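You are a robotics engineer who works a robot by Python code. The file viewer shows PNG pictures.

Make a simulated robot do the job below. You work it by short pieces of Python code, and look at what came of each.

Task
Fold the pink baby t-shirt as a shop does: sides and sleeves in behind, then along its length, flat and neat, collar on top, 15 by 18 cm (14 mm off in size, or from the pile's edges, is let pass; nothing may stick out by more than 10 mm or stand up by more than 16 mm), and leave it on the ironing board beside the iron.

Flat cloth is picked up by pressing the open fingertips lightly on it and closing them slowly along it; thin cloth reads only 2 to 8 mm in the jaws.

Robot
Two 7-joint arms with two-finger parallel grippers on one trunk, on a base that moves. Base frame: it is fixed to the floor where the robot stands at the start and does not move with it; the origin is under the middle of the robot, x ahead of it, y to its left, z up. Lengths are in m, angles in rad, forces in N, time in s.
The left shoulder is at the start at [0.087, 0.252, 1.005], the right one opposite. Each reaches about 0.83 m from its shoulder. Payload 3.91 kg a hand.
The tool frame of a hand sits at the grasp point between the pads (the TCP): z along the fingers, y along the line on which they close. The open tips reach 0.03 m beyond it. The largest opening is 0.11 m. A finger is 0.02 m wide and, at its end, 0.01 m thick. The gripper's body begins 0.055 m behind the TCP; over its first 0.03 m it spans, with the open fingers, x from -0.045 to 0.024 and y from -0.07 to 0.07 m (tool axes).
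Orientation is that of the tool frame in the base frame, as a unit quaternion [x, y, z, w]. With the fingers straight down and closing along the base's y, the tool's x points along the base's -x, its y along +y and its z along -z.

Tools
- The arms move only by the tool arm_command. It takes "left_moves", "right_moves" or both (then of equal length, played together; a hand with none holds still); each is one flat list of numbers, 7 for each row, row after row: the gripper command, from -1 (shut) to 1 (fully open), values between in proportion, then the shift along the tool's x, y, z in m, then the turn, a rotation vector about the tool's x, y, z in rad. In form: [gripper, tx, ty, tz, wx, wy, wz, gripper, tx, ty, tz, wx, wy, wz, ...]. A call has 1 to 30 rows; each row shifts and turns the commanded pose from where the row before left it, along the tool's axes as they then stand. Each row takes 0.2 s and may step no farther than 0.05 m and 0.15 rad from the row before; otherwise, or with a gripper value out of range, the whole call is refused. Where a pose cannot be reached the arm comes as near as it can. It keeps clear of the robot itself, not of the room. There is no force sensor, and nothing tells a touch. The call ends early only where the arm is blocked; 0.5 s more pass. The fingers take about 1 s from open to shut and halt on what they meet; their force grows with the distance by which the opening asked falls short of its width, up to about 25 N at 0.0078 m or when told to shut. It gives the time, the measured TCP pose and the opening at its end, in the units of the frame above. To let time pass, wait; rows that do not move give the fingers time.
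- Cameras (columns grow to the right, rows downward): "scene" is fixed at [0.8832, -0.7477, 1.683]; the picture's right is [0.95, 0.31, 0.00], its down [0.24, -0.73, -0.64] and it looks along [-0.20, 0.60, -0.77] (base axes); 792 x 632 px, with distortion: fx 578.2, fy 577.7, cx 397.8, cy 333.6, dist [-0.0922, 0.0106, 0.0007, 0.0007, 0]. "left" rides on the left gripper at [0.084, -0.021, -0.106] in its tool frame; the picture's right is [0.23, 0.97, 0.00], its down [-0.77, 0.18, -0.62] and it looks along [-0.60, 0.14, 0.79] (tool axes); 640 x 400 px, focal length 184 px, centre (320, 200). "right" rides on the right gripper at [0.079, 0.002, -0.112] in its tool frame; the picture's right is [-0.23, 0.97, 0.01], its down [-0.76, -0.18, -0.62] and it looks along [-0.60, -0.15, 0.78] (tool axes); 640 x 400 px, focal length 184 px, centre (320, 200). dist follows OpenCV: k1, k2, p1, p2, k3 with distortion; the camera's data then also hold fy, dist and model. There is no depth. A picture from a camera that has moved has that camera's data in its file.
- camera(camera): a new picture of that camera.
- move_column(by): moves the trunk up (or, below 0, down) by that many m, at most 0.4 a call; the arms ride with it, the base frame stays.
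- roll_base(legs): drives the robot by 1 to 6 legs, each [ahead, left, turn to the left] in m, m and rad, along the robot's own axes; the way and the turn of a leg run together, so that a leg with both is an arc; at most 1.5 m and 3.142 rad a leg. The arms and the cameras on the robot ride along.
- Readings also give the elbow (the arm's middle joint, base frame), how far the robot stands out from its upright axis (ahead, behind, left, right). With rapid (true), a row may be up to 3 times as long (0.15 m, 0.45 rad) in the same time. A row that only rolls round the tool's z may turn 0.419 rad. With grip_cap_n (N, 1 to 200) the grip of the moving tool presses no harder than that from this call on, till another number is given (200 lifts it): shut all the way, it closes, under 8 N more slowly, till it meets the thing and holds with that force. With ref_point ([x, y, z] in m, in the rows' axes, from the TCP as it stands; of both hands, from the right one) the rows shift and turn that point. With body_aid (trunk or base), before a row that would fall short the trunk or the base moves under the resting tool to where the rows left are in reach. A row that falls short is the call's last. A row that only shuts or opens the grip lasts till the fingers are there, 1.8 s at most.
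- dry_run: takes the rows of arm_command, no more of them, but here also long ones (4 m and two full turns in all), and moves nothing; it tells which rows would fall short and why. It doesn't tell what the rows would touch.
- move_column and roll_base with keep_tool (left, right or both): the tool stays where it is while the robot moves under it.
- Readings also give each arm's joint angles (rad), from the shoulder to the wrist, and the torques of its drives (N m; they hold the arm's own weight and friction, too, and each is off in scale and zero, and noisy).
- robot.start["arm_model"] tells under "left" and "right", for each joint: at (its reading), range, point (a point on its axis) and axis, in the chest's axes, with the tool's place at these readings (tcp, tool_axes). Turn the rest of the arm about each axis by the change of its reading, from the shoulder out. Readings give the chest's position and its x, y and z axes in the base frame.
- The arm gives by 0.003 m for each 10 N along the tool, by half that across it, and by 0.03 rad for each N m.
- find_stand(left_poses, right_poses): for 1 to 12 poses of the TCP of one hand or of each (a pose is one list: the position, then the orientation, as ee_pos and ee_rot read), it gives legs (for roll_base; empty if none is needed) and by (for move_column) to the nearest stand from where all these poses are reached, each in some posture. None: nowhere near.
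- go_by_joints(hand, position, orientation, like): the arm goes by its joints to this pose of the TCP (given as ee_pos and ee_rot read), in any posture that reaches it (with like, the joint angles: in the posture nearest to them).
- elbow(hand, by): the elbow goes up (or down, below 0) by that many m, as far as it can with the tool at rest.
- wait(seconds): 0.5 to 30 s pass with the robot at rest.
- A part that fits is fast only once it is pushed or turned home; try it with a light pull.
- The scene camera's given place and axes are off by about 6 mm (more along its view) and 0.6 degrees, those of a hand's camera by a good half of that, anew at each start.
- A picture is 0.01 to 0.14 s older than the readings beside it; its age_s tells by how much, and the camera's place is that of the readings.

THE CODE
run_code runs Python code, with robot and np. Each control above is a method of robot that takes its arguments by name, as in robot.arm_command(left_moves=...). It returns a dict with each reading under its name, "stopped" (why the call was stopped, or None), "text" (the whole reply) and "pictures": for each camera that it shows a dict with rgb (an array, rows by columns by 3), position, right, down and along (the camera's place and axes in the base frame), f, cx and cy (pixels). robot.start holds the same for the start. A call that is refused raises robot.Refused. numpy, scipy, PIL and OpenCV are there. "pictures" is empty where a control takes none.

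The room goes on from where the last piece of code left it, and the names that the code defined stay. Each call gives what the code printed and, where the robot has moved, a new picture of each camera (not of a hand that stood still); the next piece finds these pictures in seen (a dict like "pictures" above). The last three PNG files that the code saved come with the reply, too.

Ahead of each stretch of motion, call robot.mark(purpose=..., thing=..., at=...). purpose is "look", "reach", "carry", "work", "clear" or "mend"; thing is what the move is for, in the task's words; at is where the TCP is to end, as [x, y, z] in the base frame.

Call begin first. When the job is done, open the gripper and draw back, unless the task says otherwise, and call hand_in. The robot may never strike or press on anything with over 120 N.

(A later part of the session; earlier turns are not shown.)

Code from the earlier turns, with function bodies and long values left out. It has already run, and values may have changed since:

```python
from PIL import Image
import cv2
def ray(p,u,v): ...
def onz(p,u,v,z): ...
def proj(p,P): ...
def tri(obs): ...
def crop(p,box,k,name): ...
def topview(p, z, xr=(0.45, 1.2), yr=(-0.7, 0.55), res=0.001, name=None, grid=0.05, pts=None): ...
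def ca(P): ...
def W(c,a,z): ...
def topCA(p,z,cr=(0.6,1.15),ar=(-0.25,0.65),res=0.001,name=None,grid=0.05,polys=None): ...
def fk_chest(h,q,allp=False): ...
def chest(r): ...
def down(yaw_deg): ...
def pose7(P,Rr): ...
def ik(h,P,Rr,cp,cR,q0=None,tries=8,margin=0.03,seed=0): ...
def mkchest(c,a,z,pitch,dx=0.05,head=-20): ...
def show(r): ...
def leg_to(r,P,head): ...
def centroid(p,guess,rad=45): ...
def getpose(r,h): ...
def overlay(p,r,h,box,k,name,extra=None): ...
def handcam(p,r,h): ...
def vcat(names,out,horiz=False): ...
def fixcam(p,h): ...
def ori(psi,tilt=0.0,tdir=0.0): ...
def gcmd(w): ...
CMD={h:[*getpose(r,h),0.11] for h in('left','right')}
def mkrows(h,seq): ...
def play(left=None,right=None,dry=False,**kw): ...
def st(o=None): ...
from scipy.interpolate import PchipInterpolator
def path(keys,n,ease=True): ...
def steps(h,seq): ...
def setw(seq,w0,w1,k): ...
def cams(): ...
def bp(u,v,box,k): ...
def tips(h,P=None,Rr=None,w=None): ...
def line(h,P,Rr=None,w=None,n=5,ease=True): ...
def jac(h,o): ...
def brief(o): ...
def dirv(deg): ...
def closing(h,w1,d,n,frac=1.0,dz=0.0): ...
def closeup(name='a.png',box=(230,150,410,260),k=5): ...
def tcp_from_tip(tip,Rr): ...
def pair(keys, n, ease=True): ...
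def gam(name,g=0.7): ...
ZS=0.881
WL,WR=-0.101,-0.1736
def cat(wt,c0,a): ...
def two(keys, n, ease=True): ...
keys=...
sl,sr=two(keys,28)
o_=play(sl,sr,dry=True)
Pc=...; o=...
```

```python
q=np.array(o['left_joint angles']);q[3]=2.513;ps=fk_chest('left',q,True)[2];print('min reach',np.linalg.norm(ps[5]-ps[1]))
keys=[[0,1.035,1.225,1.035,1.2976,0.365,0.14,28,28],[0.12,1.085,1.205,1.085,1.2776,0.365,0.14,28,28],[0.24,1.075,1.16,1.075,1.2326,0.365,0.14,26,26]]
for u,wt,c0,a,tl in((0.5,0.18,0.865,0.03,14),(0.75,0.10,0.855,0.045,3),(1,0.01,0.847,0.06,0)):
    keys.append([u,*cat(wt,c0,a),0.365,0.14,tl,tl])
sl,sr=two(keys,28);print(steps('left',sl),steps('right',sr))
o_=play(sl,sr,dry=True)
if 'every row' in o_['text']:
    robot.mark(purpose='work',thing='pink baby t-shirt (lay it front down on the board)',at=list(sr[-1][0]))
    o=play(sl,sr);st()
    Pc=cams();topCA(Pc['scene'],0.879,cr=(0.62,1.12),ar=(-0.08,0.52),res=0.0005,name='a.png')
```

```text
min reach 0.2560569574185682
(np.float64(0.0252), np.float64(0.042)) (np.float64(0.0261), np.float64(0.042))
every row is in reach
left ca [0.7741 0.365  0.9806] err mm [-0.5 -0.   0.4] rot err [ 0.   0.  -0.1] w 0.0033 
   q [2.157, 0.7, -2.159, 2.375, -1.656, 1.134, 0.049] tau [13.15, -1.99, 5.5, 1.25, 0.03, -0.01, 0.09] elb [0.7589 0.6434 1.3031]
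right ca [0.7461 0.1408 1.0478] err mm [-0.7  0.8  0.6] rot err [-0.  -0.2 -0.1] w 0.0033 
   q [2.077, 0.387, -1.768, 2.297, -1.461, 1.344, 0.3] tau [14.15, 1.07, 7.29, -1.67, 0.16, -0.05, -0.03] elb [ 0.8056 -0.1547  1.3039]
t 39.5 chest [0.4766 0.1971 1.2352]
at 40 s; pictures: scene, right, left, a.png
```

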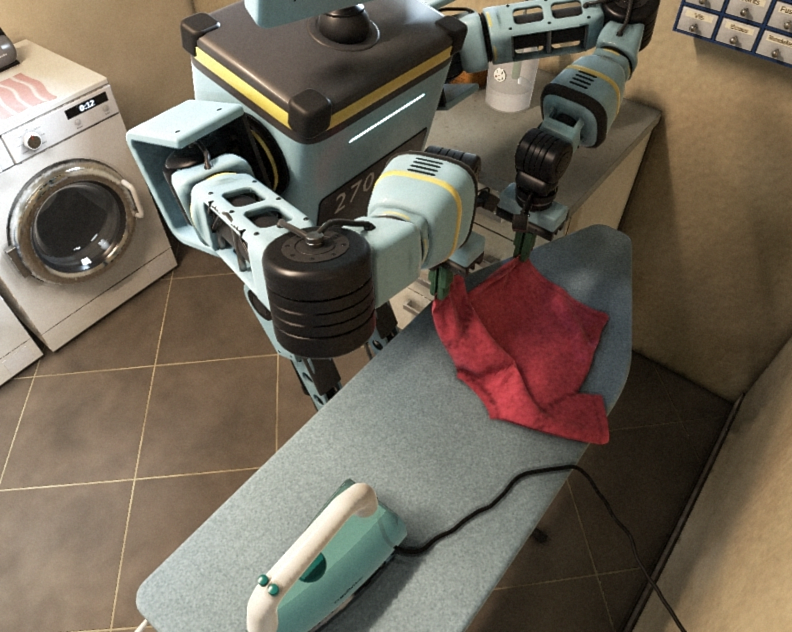

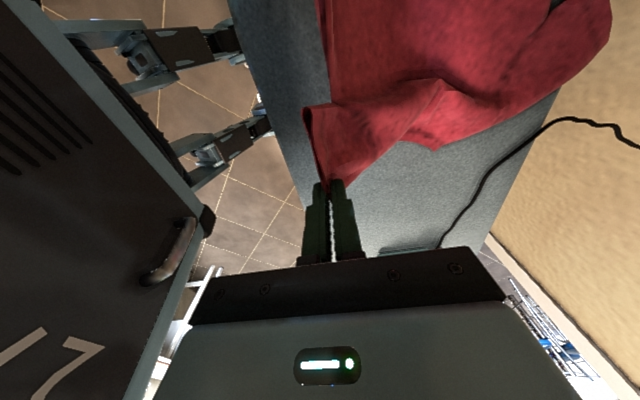

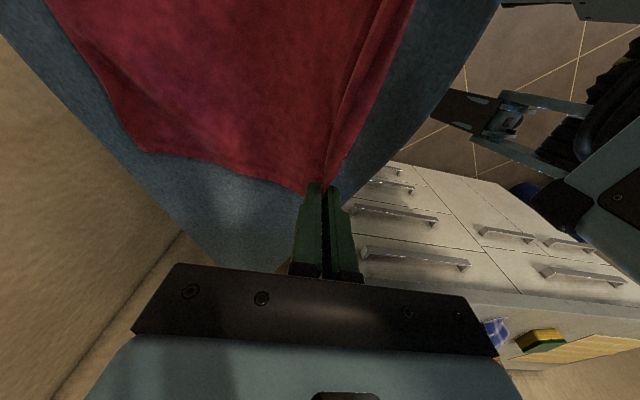

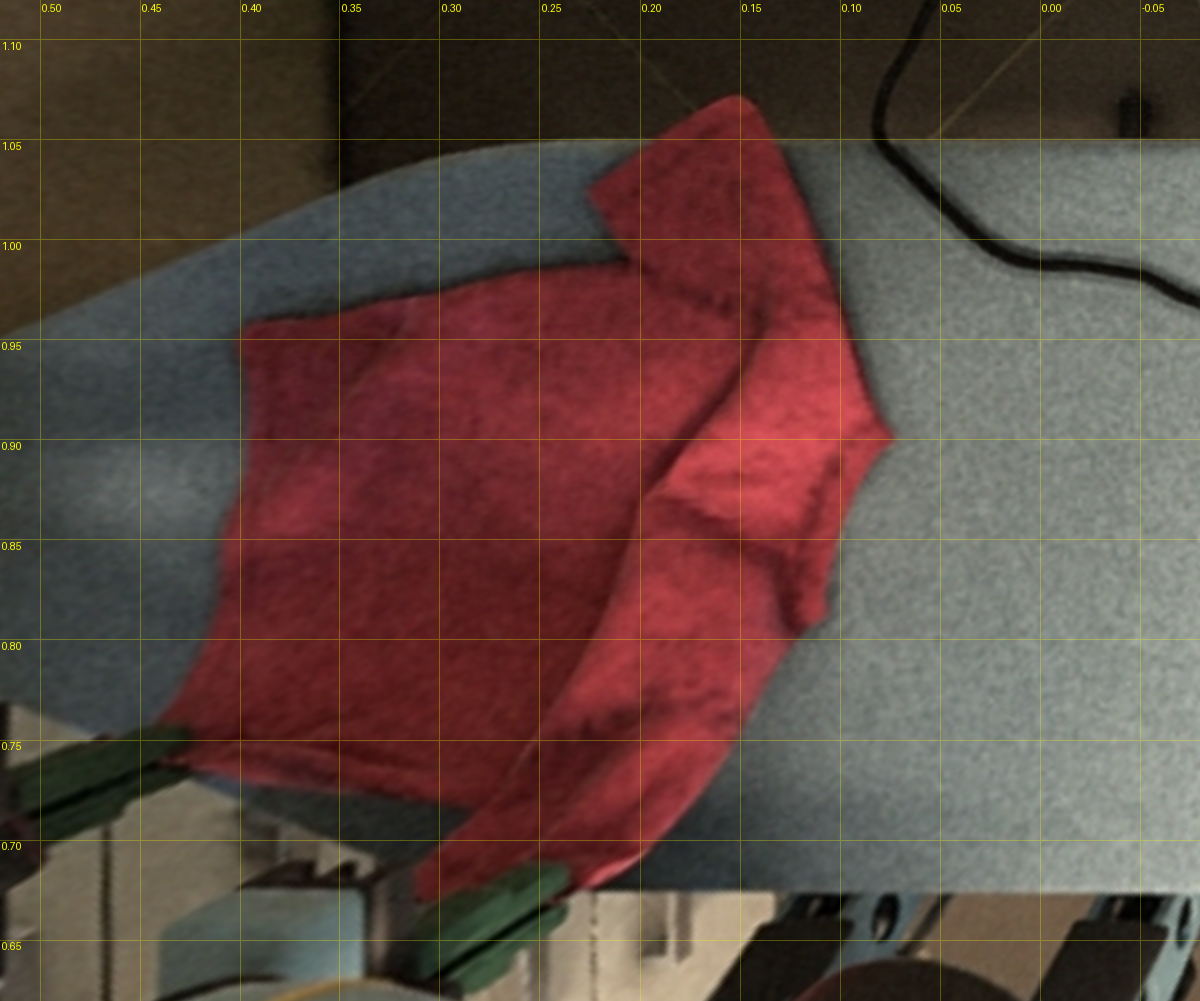

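```python
crop(Pc['scene'],(420,240,630,460),5,'a.png');gam('a.png',0.8)
crop(Pc['right'],(290,0,630,200),3,'b.png');gam('b.png')
crop(Pc['left'],(20,0,440,220),3,'c.png');gam('c.png',0.6)
```

```text
at 40 s; pictures: a.png, b.png, c.png
```

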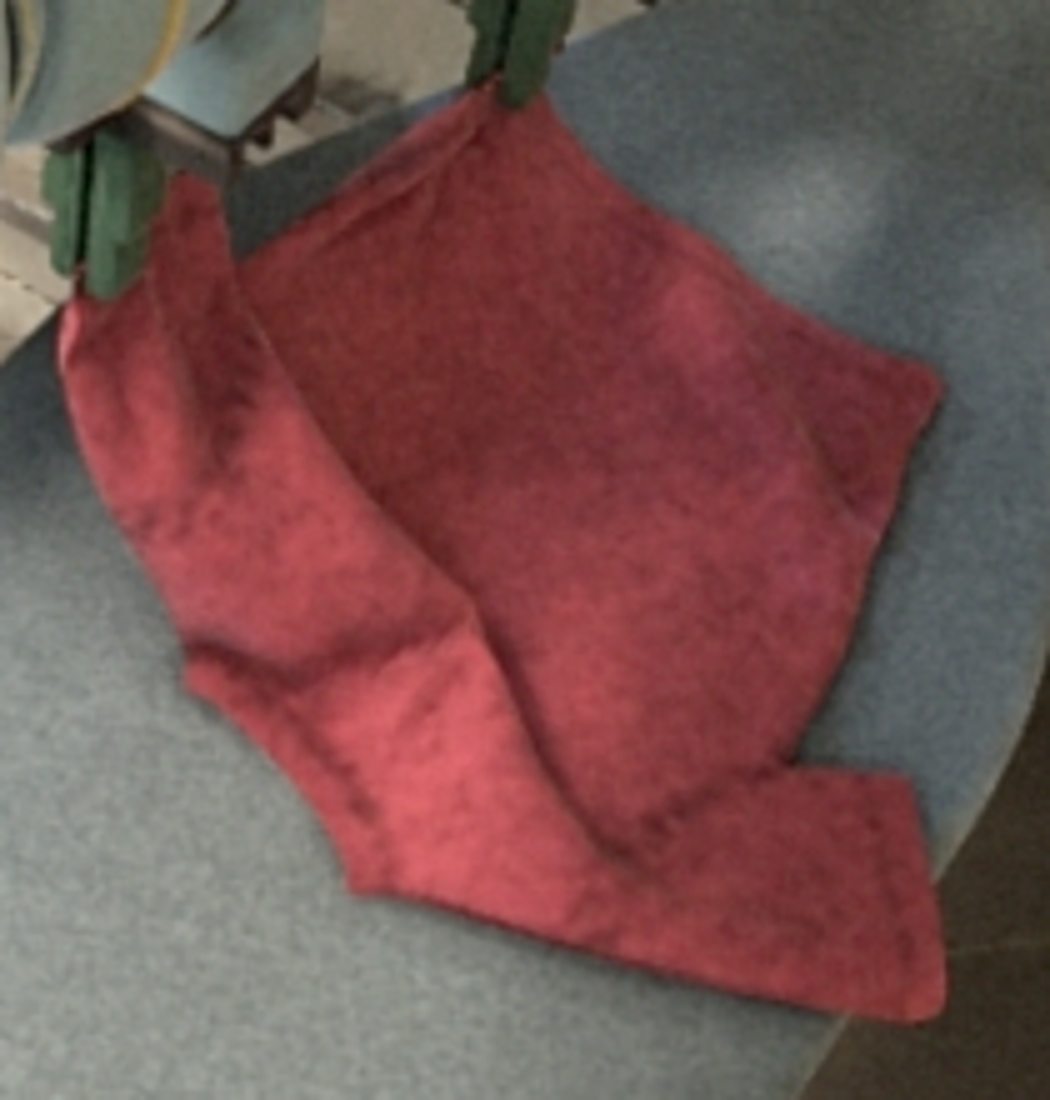

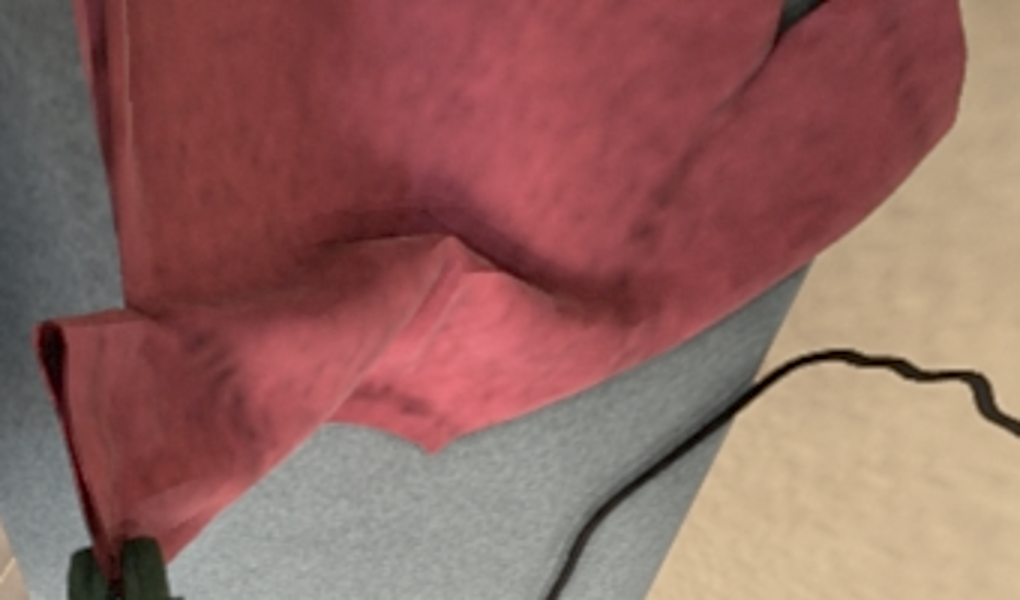

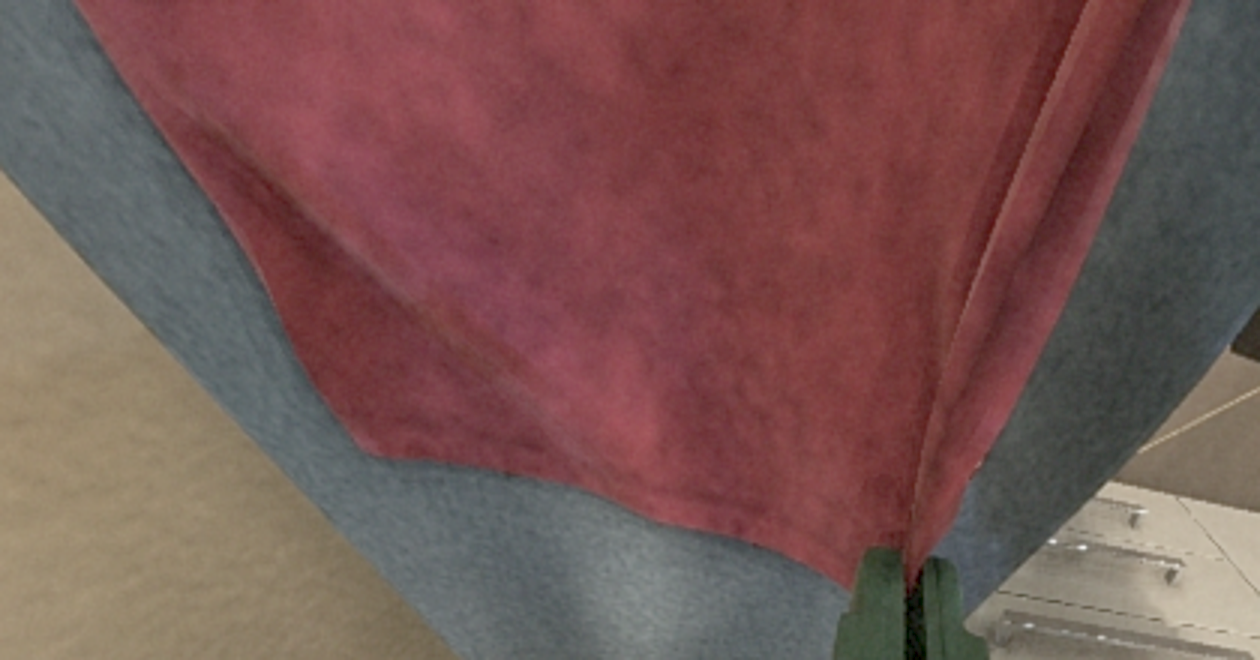

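```python
Sx,Rx,Lx=Pc['scene'],Pc['right'],Pc['left']
bs=lambda u,v:(Sx,*bp(u,v,(420,240),5));br=lambda u,v:(Rx,*bp(u,v,(290,0),3));bl=lambda u,v:(Lx,*bp(u,v,(20,0),3))
for nm,ob in dict(peak=[bs(473,598),br(452,237)],collarL=[bs(350,888),br(433,455)],pitL=[bs(790,765),br(775,45)],cuffRin=[bs(185,175),br(42,325)],hemL=[bs(945,380),bl(368,453)]).items():
    X,e=tri(ob);print(nm,ca(X),np.round(e,4))
for h in('left','right'):
    P,Rr=getpose(o,h);print(h,Rr.inv().apply(Pc[h]['position']-P))
```

```text
peak [0.8792 0.18   0.9089] [0.0021 0.0021]
collarL [0.9007 0.076  0.8784] [0.0017 0.0017]
pitL [0.9919 0.207  0.8809] [0.002 0.002]
cuffRin [0.7374 0.2035 1.0008] [0.0028 0.0028]
hemL [0.9587 0.3943 0.8869] [0.002 0.002]
left [ 0.0872227  -0.02090647 -0.091939  ]
right [ 0.09076186  0.01336822 -0.10035713]
at 40 s; pictures: none, as the robot has not moved
```

```python
def tipof(h): return CMD[h][0]+CMD[h][1].apply([0,0,0.03])
tl,tr=ca(tipof('left')),ca(tipof('right'))
keys=[[0,tl[0],tl[2],tr[0],tr[2],tl[1],tr[1],0,0],[0.5,0.748,0.922,0.70,0.96,0.372,0.146,-8,-8],[1,0.722,0.905,0.655,0.912,0.378,0.151,-16,-16]]
sl,sr=two(keys,12);print(steps('left',sl),steps('right',sr))
o_=play(sl,sr,dry=True)
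if 'every row' in o_['text']:
    robot.mark(purpose='work',thing='pink baby t-shirt (draw it flat on the board)',at=list(sr[-1][0]))
    o=play(sl,sr);st()
    Pc=cams();topCA(Pc['scene'],0.879,cr=(0.62,1.12),ar=(-0.08,0.52),res=0.0005,name='a.png')
```

```text
(np.float64(0.0072), np.float64(0.03)) (np.float64(0.0146), np.float64(0.03))
every row is in reach
left ca [0.7299 0.378  0.9333] err mm [-0.3  0.  -0.5] rot err [ 0.1  0.1 -0.2] w 0.0033 
   q [1.984, 0.733, -2.173, 2.306, -1.518, 1.14, -0.108] tau [13.24, -1.79, 5.15, 2.46, 0.44, 0.06, 0.01] elb [0.7606 0.6525 1.255 ]
right ca [0.6632 0.1519 0.9405] err mm [-0.1  0.9 -0.3] rot err [-0.1 -0.1 -0.1] w 0.0033 
   q [1.799, 0.291, -1.937, 2.29, -1.576, 1.194, 0.386] tau [14.25, 0.5, 7.09, 1.92, 0.41, -0.18, 0.09] elb [ 0.8221 -0.1242  1.2099]
t 42.4 chest [0.477  0.1972 1.2347]
at 42 s; pictures: scene, right, left, a.png
```

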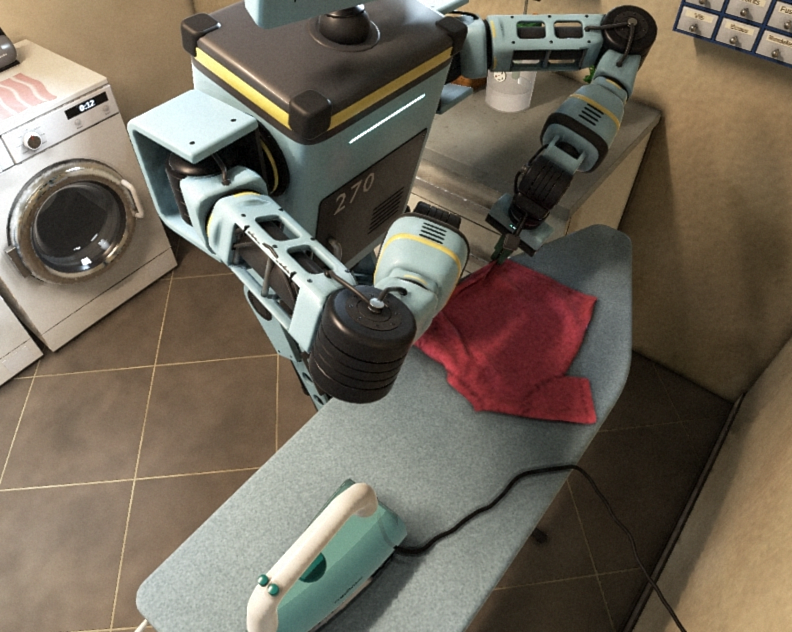

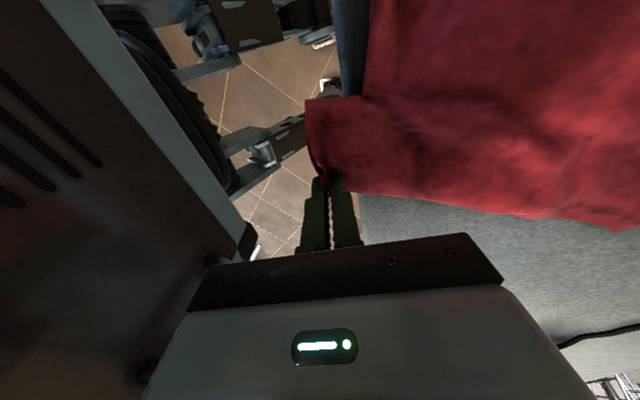

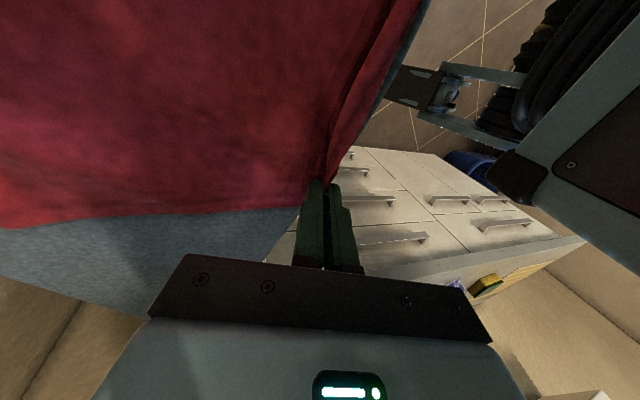

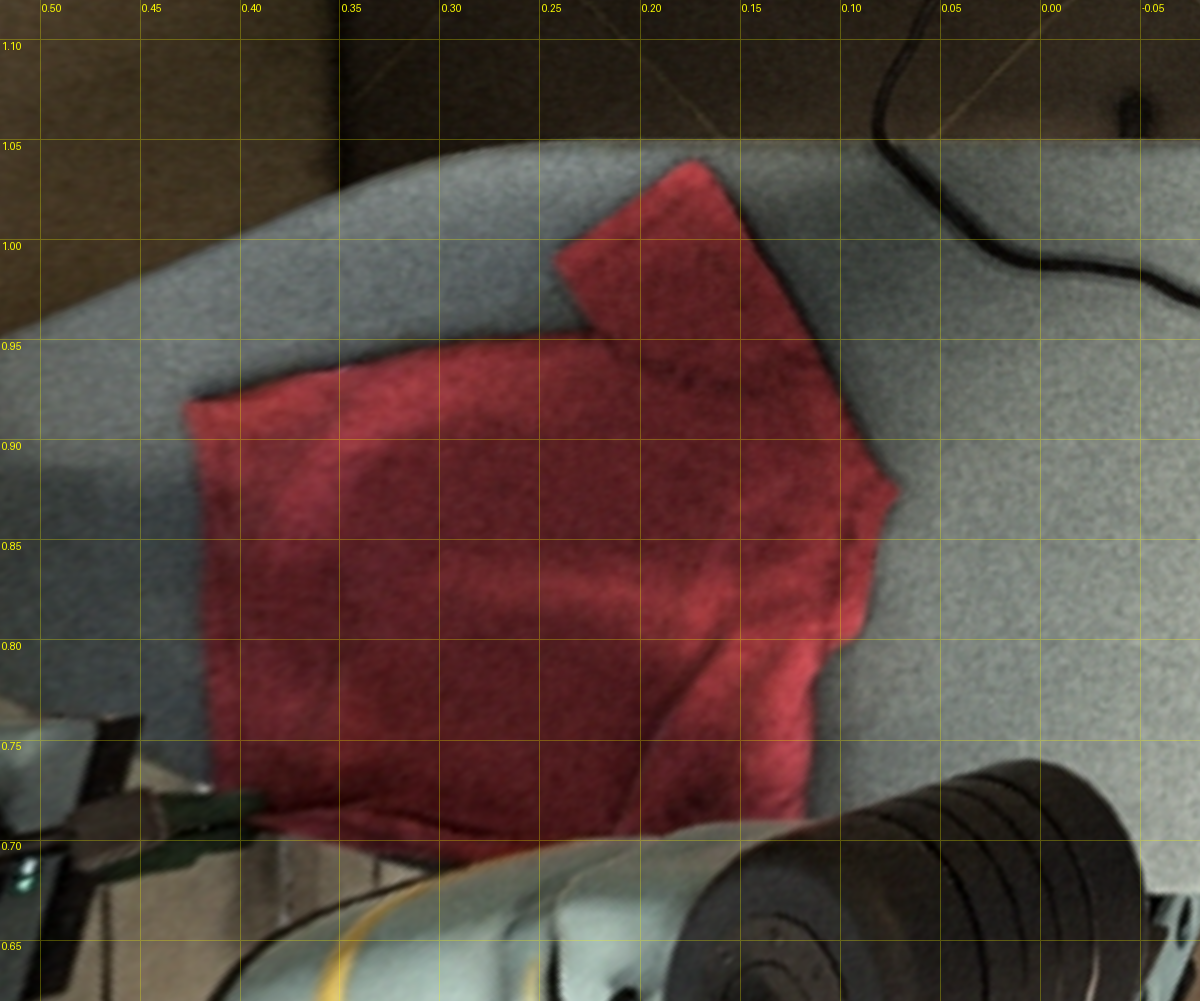

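```python
def cropg(p,box,k,name,lo=None,hi=None):
    im=p['rgb'][box[1]:box[3],box[0]:box[2]].astype(float)
    hi=np.percentile(im,99.5) if hi is None else hi
    im=np.clip(im/hi,0,1)**0.8*255
    Image.fromarray(im.astype(np.uint8)).resize(((box[2]-box[0])*k,(box[3]-box[1])*k),Image.BICUBIC).save(name)
def avgcam(c,n=6):
    ps=[robot.camera(camera=c)['pictures'][c] for i in range(n)]
    p=dict(ps[-1]);p['rgb']=np.mean([q['rgb'] for q in ps],0).round().astype(np.uint8)
    print(c,'noise between',np.abs(ps[0]['rgb'].astype(float)-ps[-1]['rgb']).mean())
    return fixcam(p,c) if c!='scene' else p
Sx=avgcam('scene',3)
cropg(Sx,(400,240,620,440),5,'a.png');cropg(Pc['left'],(0,0,440,260),3,'b.png');cropg(Pc['right'],(280,0,640,260),3,'c.png')
```

```text
scene noise between 2.265333983292844
at 42 s; pictures: a.png, b.png, c.png
```

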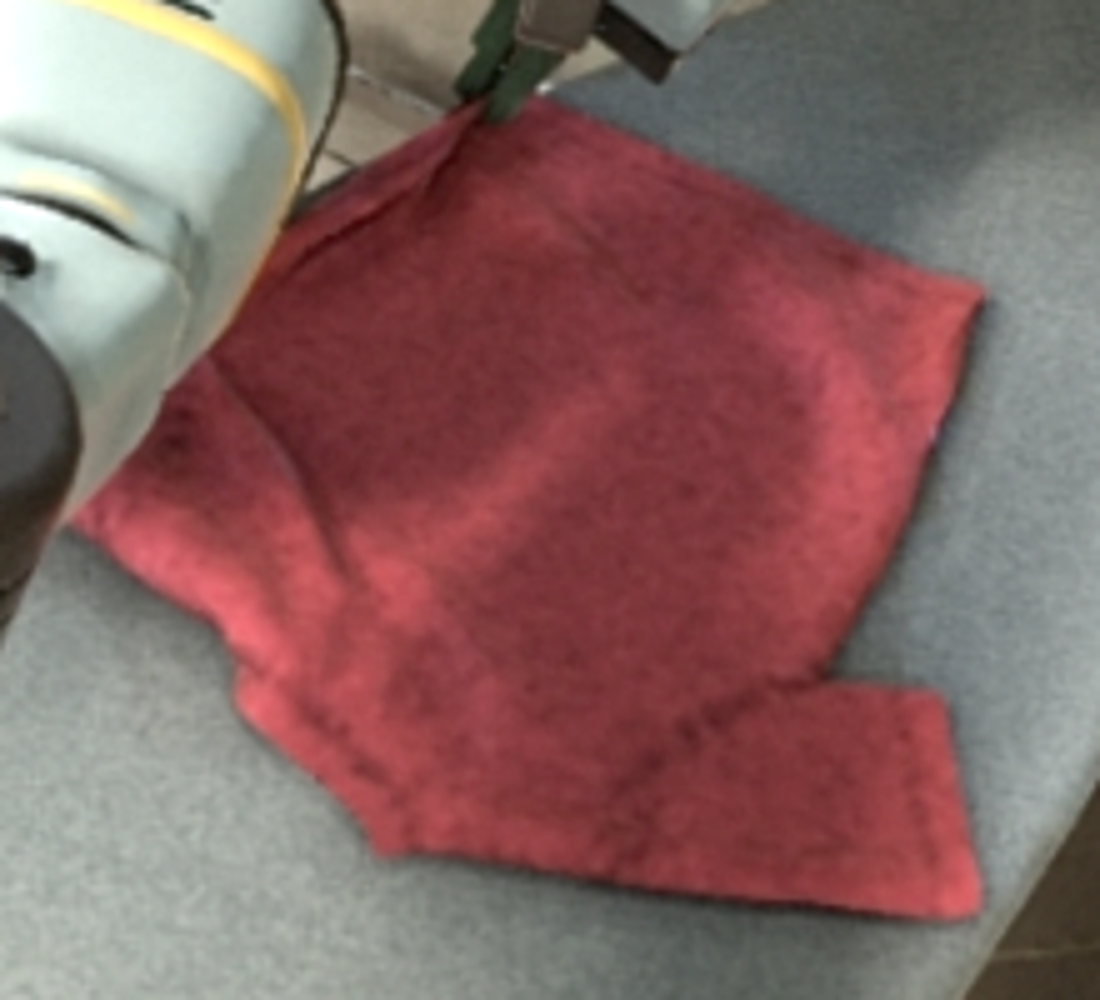

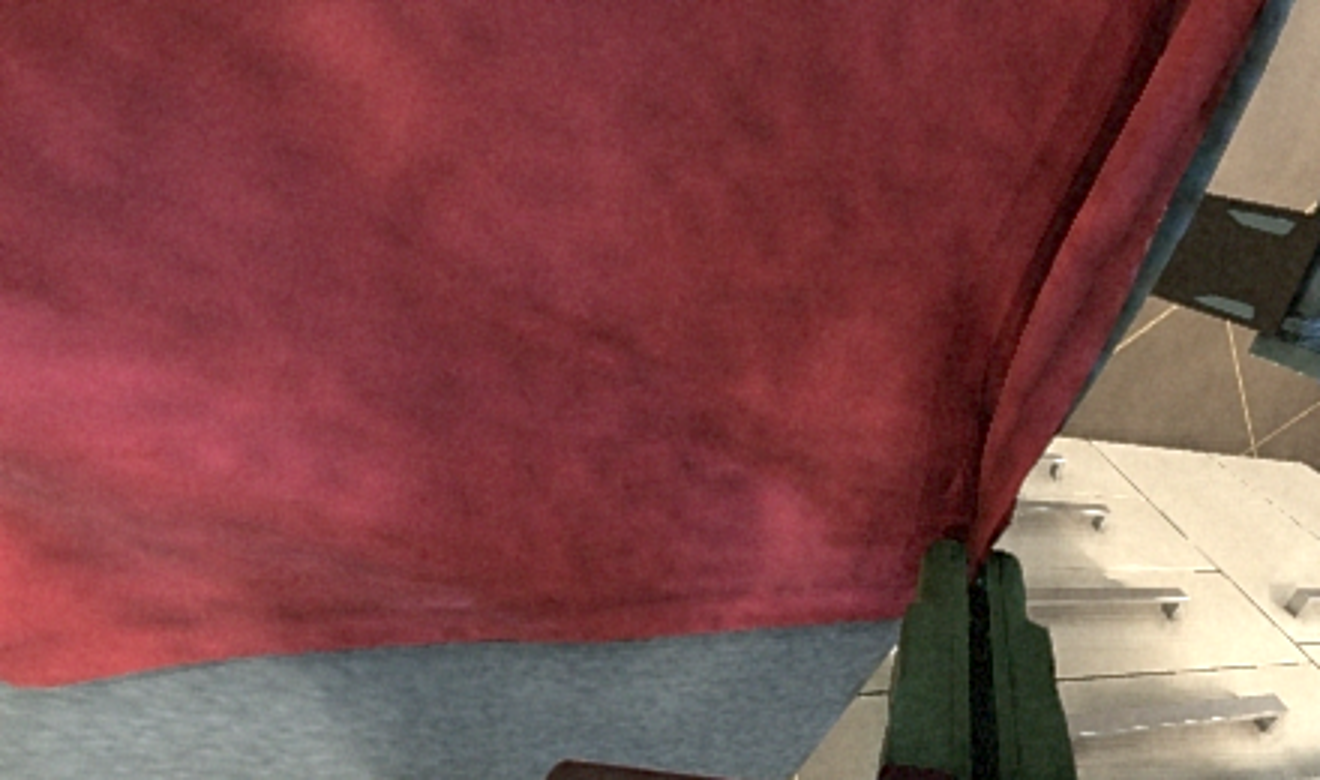

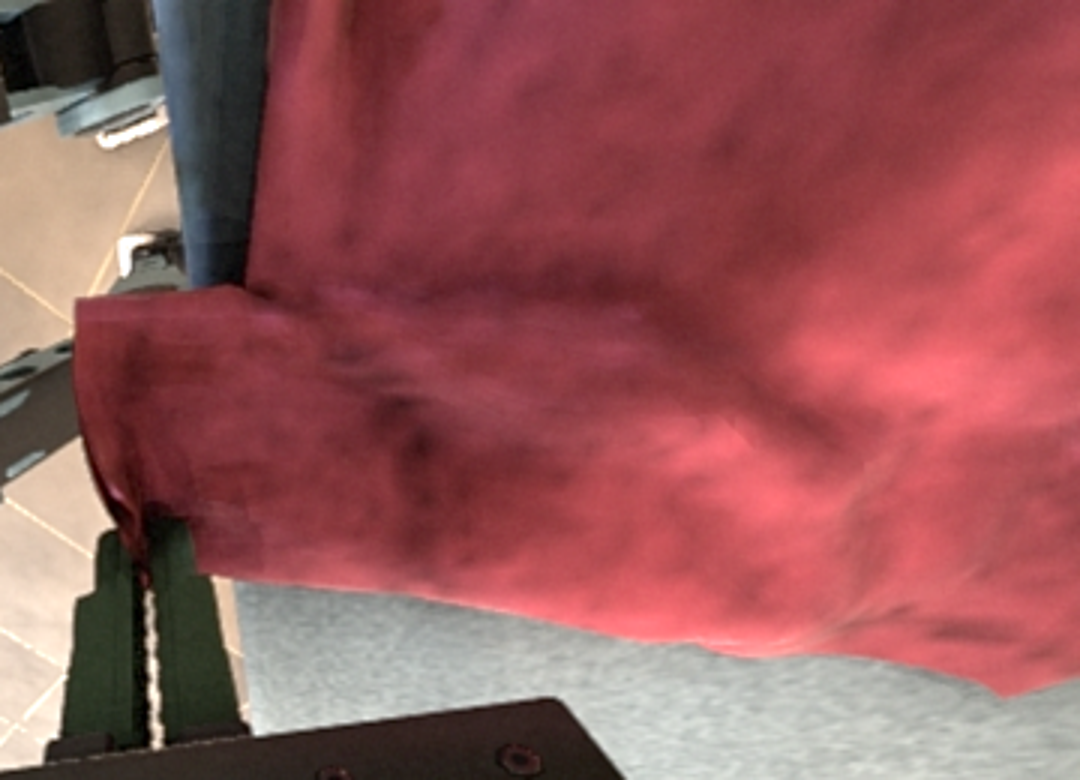

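```python
Rx,Lx=Pc['right'],Pc['left']
for z in(0.88,0.89,0.90,0.91):
    print(z,'pitR',ca(onz(Rx,*bp(248,287,(280,0),3),z)),'cuffin',ca(onz(Rx,*bp(76,298,(280,0),3),z)),'collarL',ca(onz(Rx,*bp(1005,695,(280,0),3),z)),'collarR?',ca(onz(Rx,*bp(750,657,(280,0),3),z)))
def redmask(p):
    im=p['rgb'].astype(float)+3
    return ((im[...,0]/(im[...,1]+im[...,2])*2)>1.55).astype(np.uint8)
def outline(p,z):
    m=redmask(p);m=cv2.morphologyEx(m,cv2.MORPH_OPEN,np.ones((3,3),np.uint8))
    cs,_=cv2.findContours(m,cv2.RETR_EXTERNAL,cv2.CHAIN_APPROX_NONE)
    c=max(cs,key=cv2.contourArea)[:,0]
    return np.array([ca(onz(p,float(u),float(v),z)) for u,v in c[::2]])
topCA(Sx,0.88,cr=(0.6,1.08),ar=(0.0,0.5),res=0.0005,name='a.png',polys=[[q] for q in np.r_[outline(Lx,0.88)[::2],outline(Rx,0.88)[::2]]])
```

```text
0.88 pitR [0.6852 0.2082 0.88  ] cuffin [0.6398 0.214  0.88  ] collarL [0.876  0.0719 0.88  ] collarR? [0.8199 0.084  0.88  ]
0.89 pitR [0.6864 0.2102 0.89  ] cuffin [0.644  0.2156 0.89  ] collarL [0.865  0.0825 0.89  ] collarR? [0.8126 0.0939 0.89  ]
0.9 pitR [0.6877 0.2121 0.9   ] cuffin [0.6481 0.2171 0.9   ] collarL [0.854  0.0932 0.9   ] collarR? [0.8052 0.1038 0.9   ]
0.91 pitR [0.6889 0.214  0.91  ] cuffin [0.6522 0.2187 0.91  ] collarL [0.8431 0.1038 0.91  ] collarR? [0.7978 0.1136 0.91  ]
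at 42 s; pictures: a.png
```

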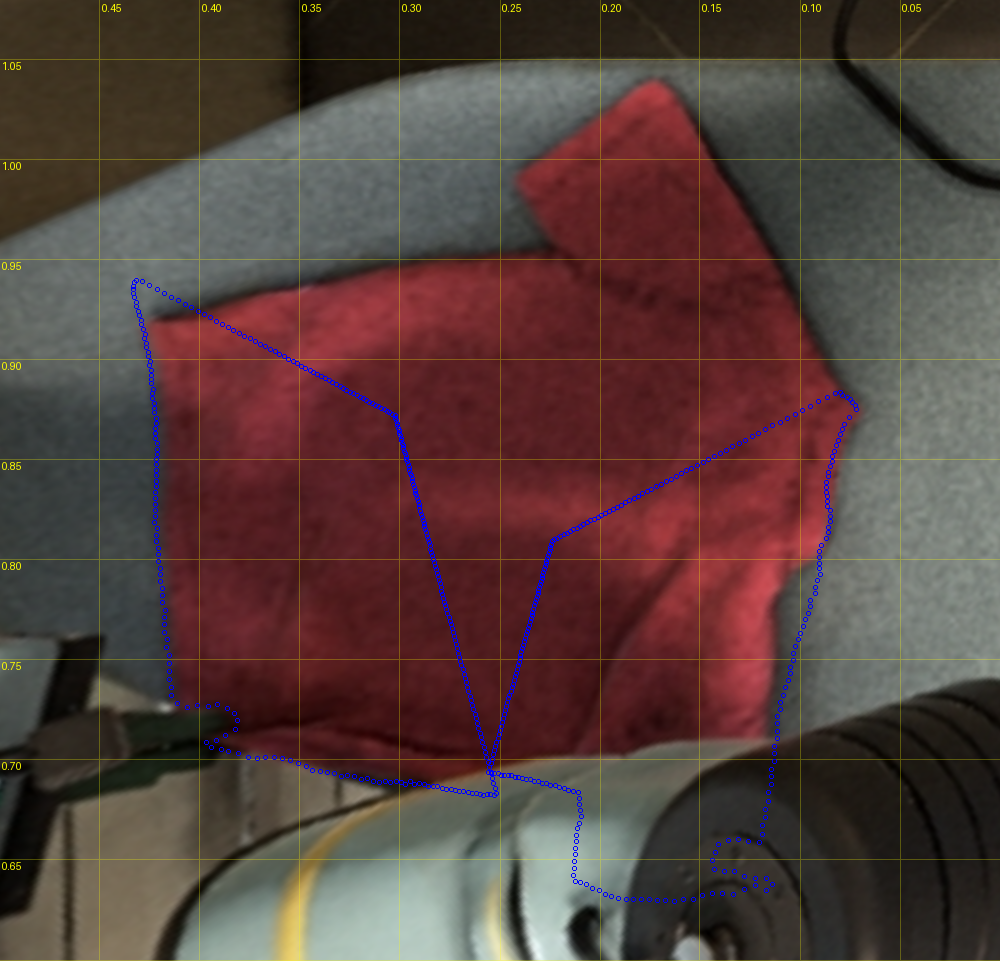

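```python
tl,tr=ca(tipof('left')),ca(tipof('right'))
keys=[[0,tl[0],tl[2],tr[0],tr[2],tl[1],tr[1],-16,-16],[0.45,0.755,0.945,0.722,1.0,0.378,0.151,-8,-8],[1,*cat(0.045,0.822,0.02),0.378,0.151,0,0]]
print(np.round(keys,3))
sl,sr=two(keys,12);print(steps('left',sl),steps('right',sr))
robot.mark(purpose='mend',thing='pink baby t-shirt (free the caught collar tip)',at=list(sr[-1][0]))
o=play(sl,sr);st()
def look(z=0.88,cr=(0.64,1.08),ar=(-0.02,0.5),box=(420,240,630,450)):
    Pc=cams();Pc['scene']=avgcam('scene',3)
    topCA(Pc['scene'],z,cr=cr,ar=ar,res=0.0005,name='a.png');cropg(Pc['scene'],box,5,'b.png');return Pc
Pc=look()
```

```text
[[  0.      0.722   0.905   0.655   0.912   0.378   0.151 -16.    -16.   ]
 [  0.45    0.755   0.945   0.722   1.      0.378   0.151  -8.     -8.   ]
 [  1.      0.813   1.011   0.805   1.084   0.378   0.151   0.      0.   ]]
(np.float64(0.0153), np.float64(0.03)) (np.float64(0.0239), np.float64(0.03))
left ca [0.8132 0.3779 1.0414] err mm [-0.1 -0.1  0. ] rot err [-0.1 -0.1 -0.1] w 0.0033 
   q [2.236, 0.78, -2.032, 2.274, -1.449, 1.264, -0.162] tau [13.94, -2.77, 6.37, 0.09, 0.07, 0.16, 0.06] elb [0.7367 0.6628 1.3211]
right ca [0.8053 0.1517 1.1131] err mm [ 0.   0.7 -0.4] rot err [ 0.1  0.1 -0.1] w 0.0033 
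   q [2.149, 0.394, -1.667, 2.066, -1.288, 1.456, 0.07] tau [15.41, 1.03, 8.24, -1.99, -0.05, 0.04, 0.1] elb [ 0.7976 -0.1567  1.33  ]
t 45.2 chest [0.4766 0.1972 1.2354]
scene noise between 2.3494131718024125
at 45 s; pictures: scene, right, left, a.png, b.png
```

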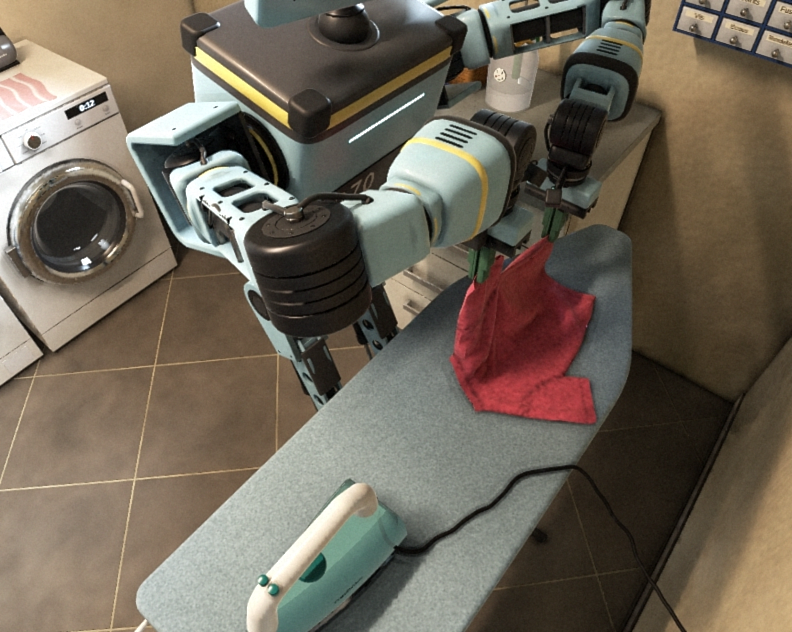

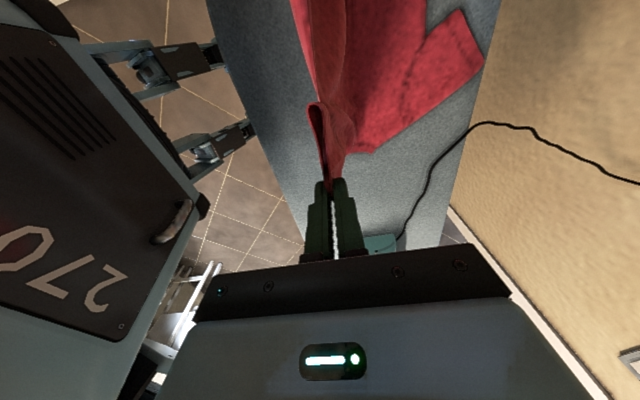

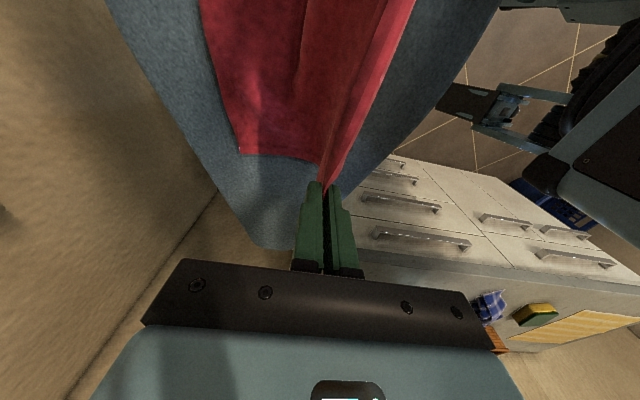

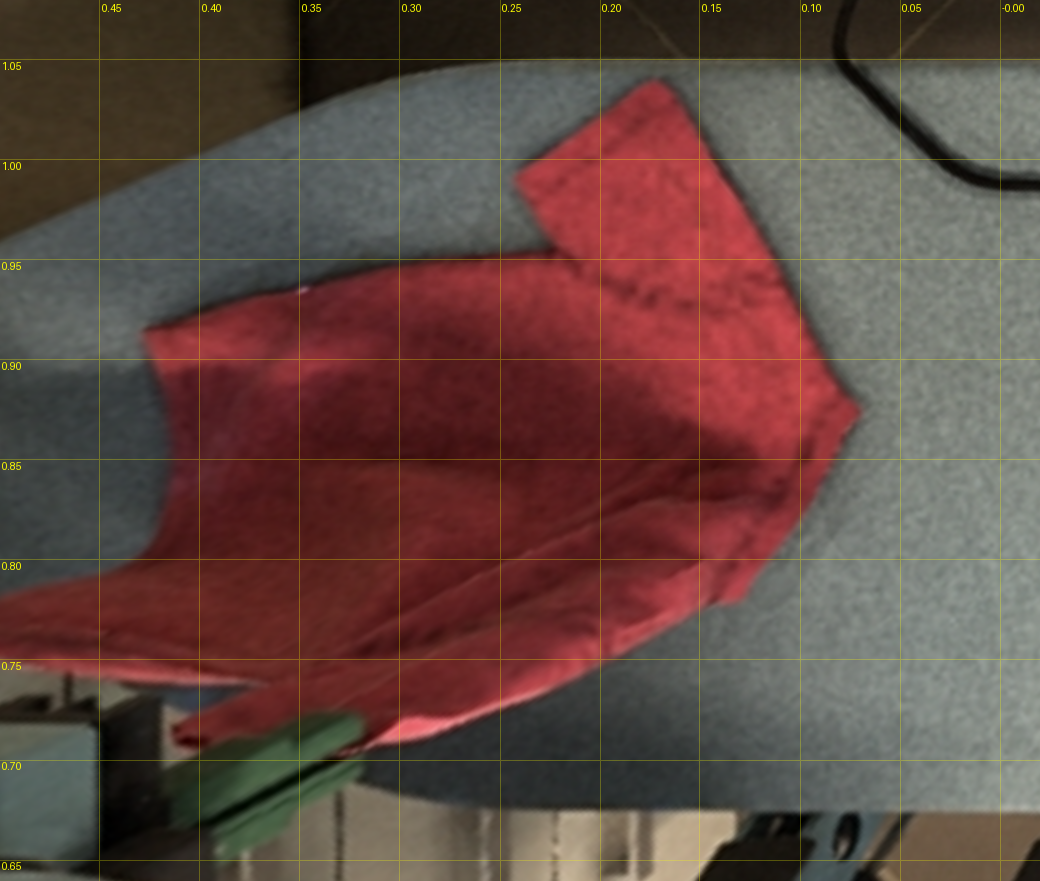

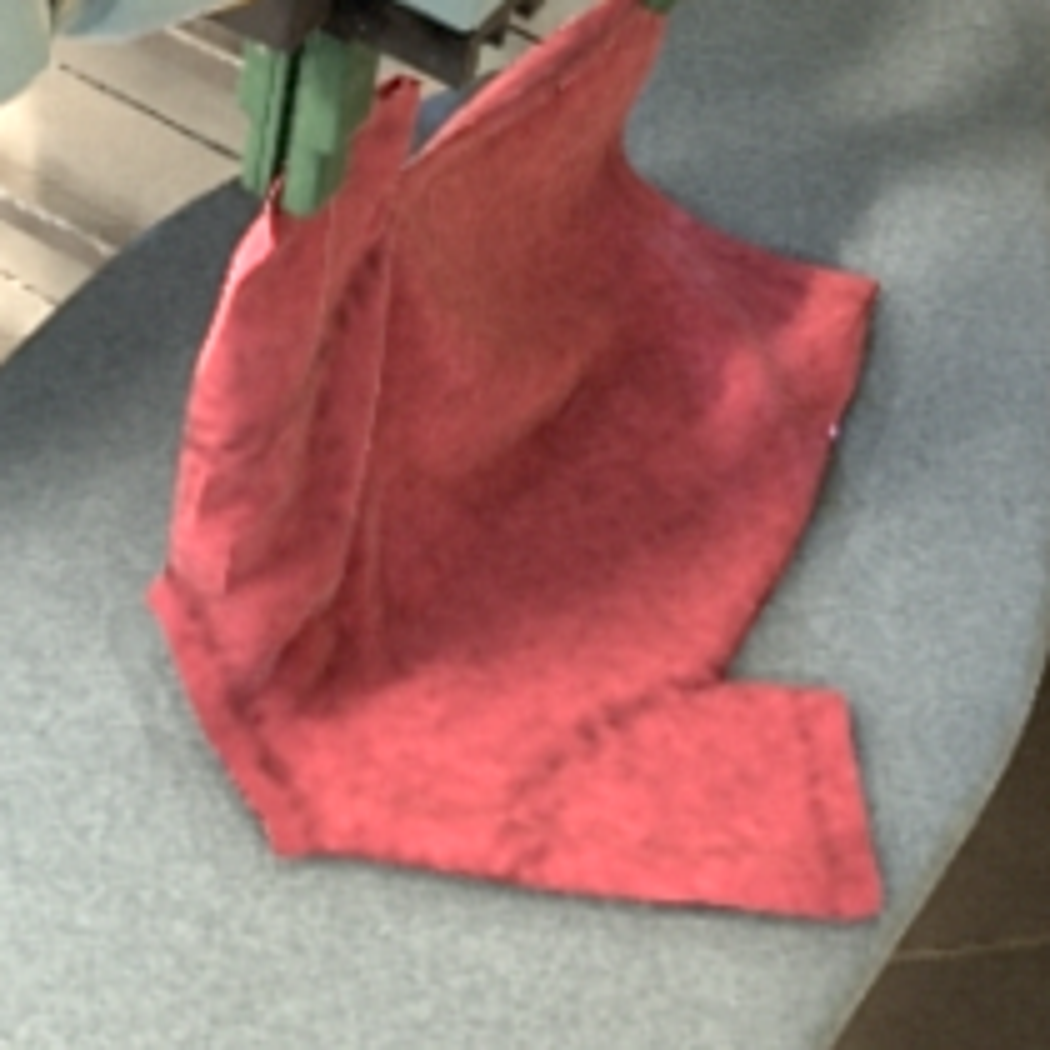

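```python
Sx,Rx,Lx=Pc['scene'],Pc['right'],Pc['left']
Lx=avgcam('left',4);Rx=avgcam('right',4)
cropg(Lx,(180,0,380,200),5,'a.png');cropg(Rx,(280,0,500,200),5,'b.png')
bs=lambda u,v:(Sx,*bp(u,v,(420,240),5))
X,e=tri([bs(878,283),(Lx,239,153)]);print(ca(X),e)
for z in(0.92,0.93,0.94,0.95):print(z,ca(onz(*bs(148,598),z)))
```

```text
left noise between 2.6403893229166666
right noise between 7.6108515625
[0.9188 0.418  0.8927] [np.float64(0.0022443240544694435), np.float64(0.0022443240544694066)]
0.92 [0.796  0.1033 0.92  ]
0.93 [0.7998 0.0967 0.93  ]
0.94 [0.8036 0.0901 0.94  ]
0.95 [0.8074 0.0835 0.95  ]
at 46 s; pictures: a.png, b.png
```

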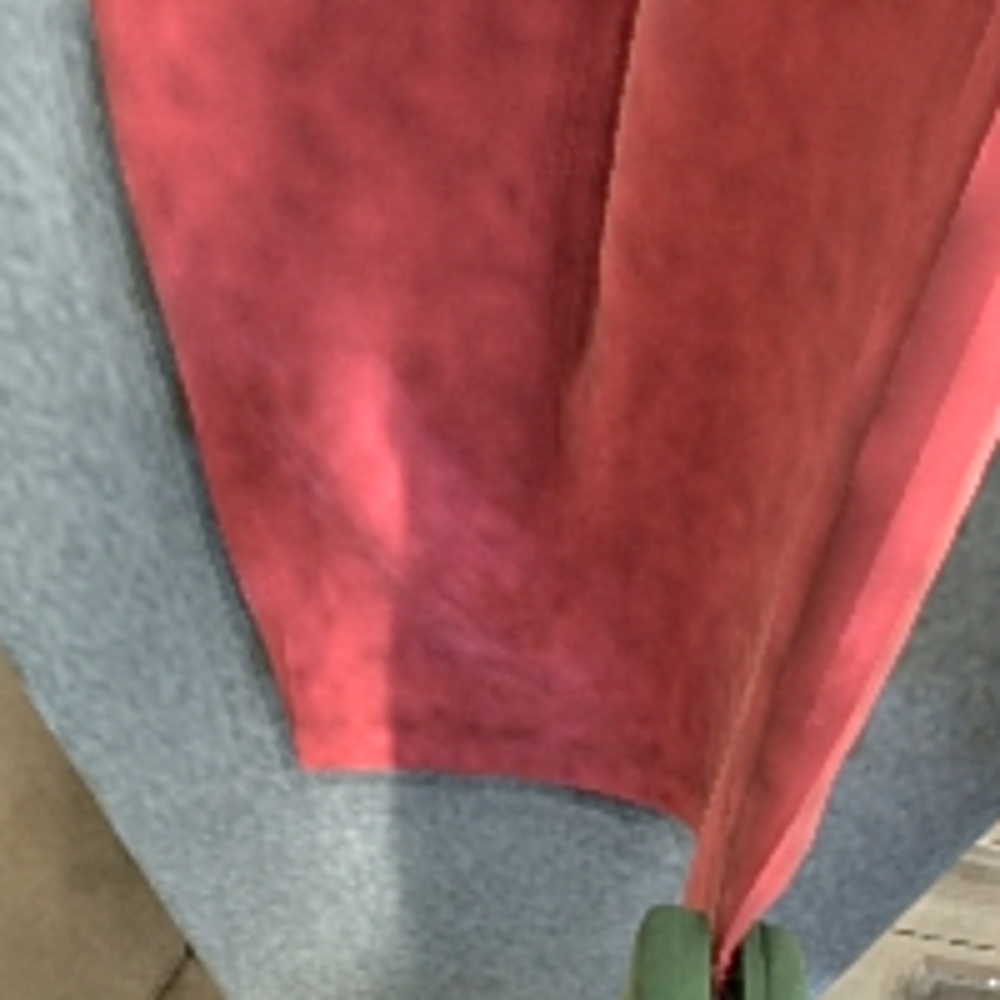

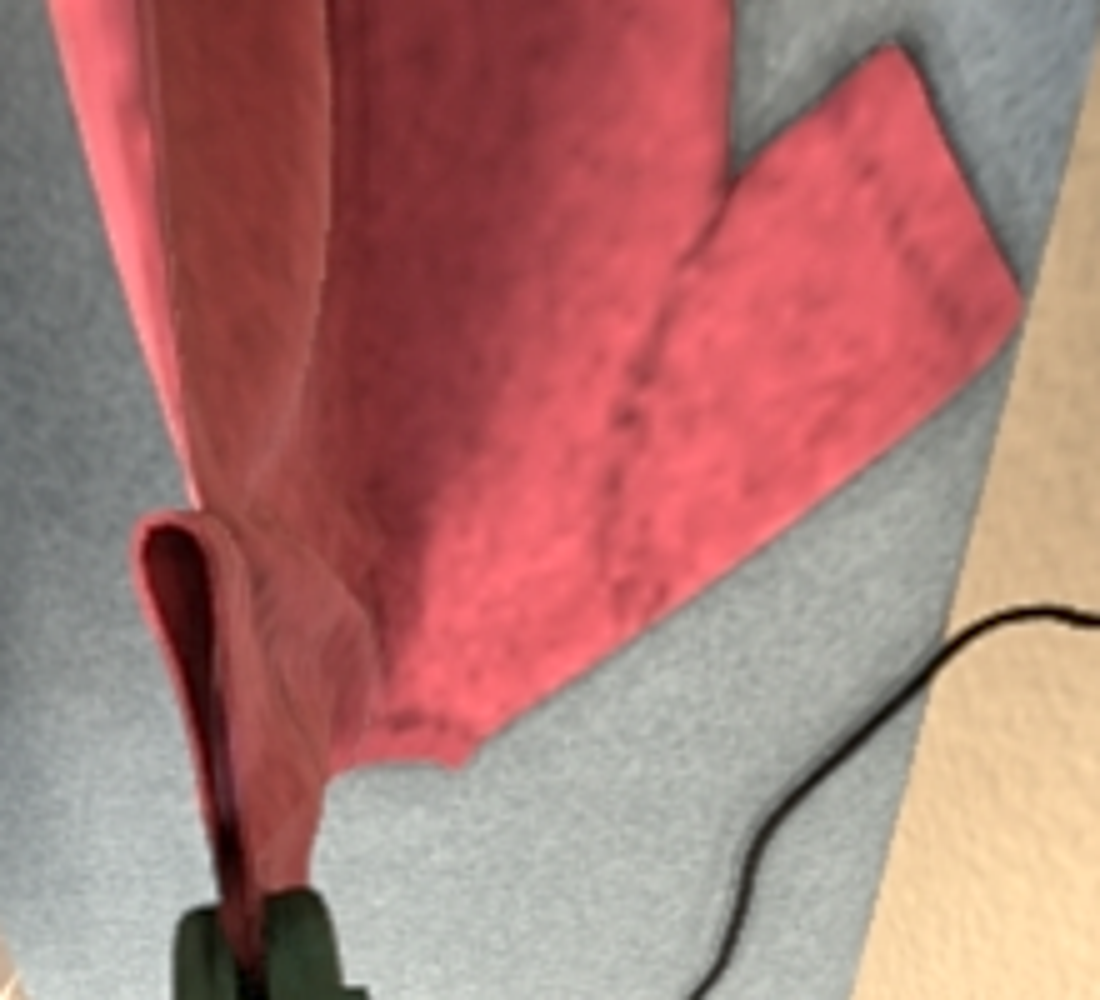

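```python
CFL,CFR=0.7205,0.647
def lean(ck,th,dl=0.0):
    t=np.radians(th);out=[]
    for cf in(CFL,CFR):
        l=ck-cf+dl;out+=[ck+l*np.sin(t),ZS+0.003+l*np.cos(t)]
    return out
tl,tr=ca(tipof('left')),ca(tipof('right'))
keys=[[0,tl[0],tl[2],tr[0],tr[2],0.378,0.151,0,0],[0.25,*lean(0.842,4,0.003),0.378,0.151,0,0],[0.5,*lean(0.812,11,0.003),0.378,0.151,0,-4],[0.75,*lean(0.780,13,0.003),0.378,0.151,0,-8],[1,*lean(0.752,15,0.003),0.378,0.151,0,-10]]
print(np.round(keys,3))
sl,sr=two(keys,14);print(steps('left',sl),steps('right',sr))
robot.mark(purpose='work',thing='pink baby t-shirt (fold the near side and sleeve in)',at=list(W(0.846,0.151,0.92)))
o=play(sl,sr);st()
Pc=look()
```

```text
[[  0.      0.813   1.011   0.805   1.084   0.378   0.151   0.      0.   ]
 [  0.25    0.851   1.008   0.856   1.082   0.378   0.151   0.      0.   ]
 [  0.5     0.83    0.977   0.844   1.049   0.378   0.151   0.     -4.   ]
 [  0.75    0.794   0.945   0.811   1.017   0.378   0.151   0.     -8.   ]
 [  1.      0.761   0.917   0.78    0.988   0.378   0.151   0.    -10.   ]]
(np.float64(0.0179), np.float64(0.0)) (np.float64(0.0172), np.float64(0.031))
left ca [0.7603 0.3779 0.9471] err mm [-0.6 -0.1 -0.2] rot err [ 0.1  0.1 -0.1] w 0.0033 
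   q [2.047, 0.745, -2.182, 2.4, -1.805, 1.145, 0.084] tau [13.91, -1.19, 5.34, 2.52, 0.13, 0.02, 0.01] elb [0.7562 0.6562 1.271 ]
right ca [0.7845 0.1515 1.0174] err mm [-0.6  0.5 -0.5] rot err [-0.1 -0.1 -0.1] w 0.0033 
   q [1.953, 0.377, -1.782, 2.053, -1.363, 1.36, 0.052] tau [16.4, 0.1, 8.26, -0.12, 0.35, 0.13, 0.08] elb [ 0.8136 -0.1507  1.265 ]
t 48.8 chest [0.4765 0.1971 1.235 ]
scene noise between 2.2650849209393513
at 49 s; pictures: scene, right, left, a.png, b.png
```

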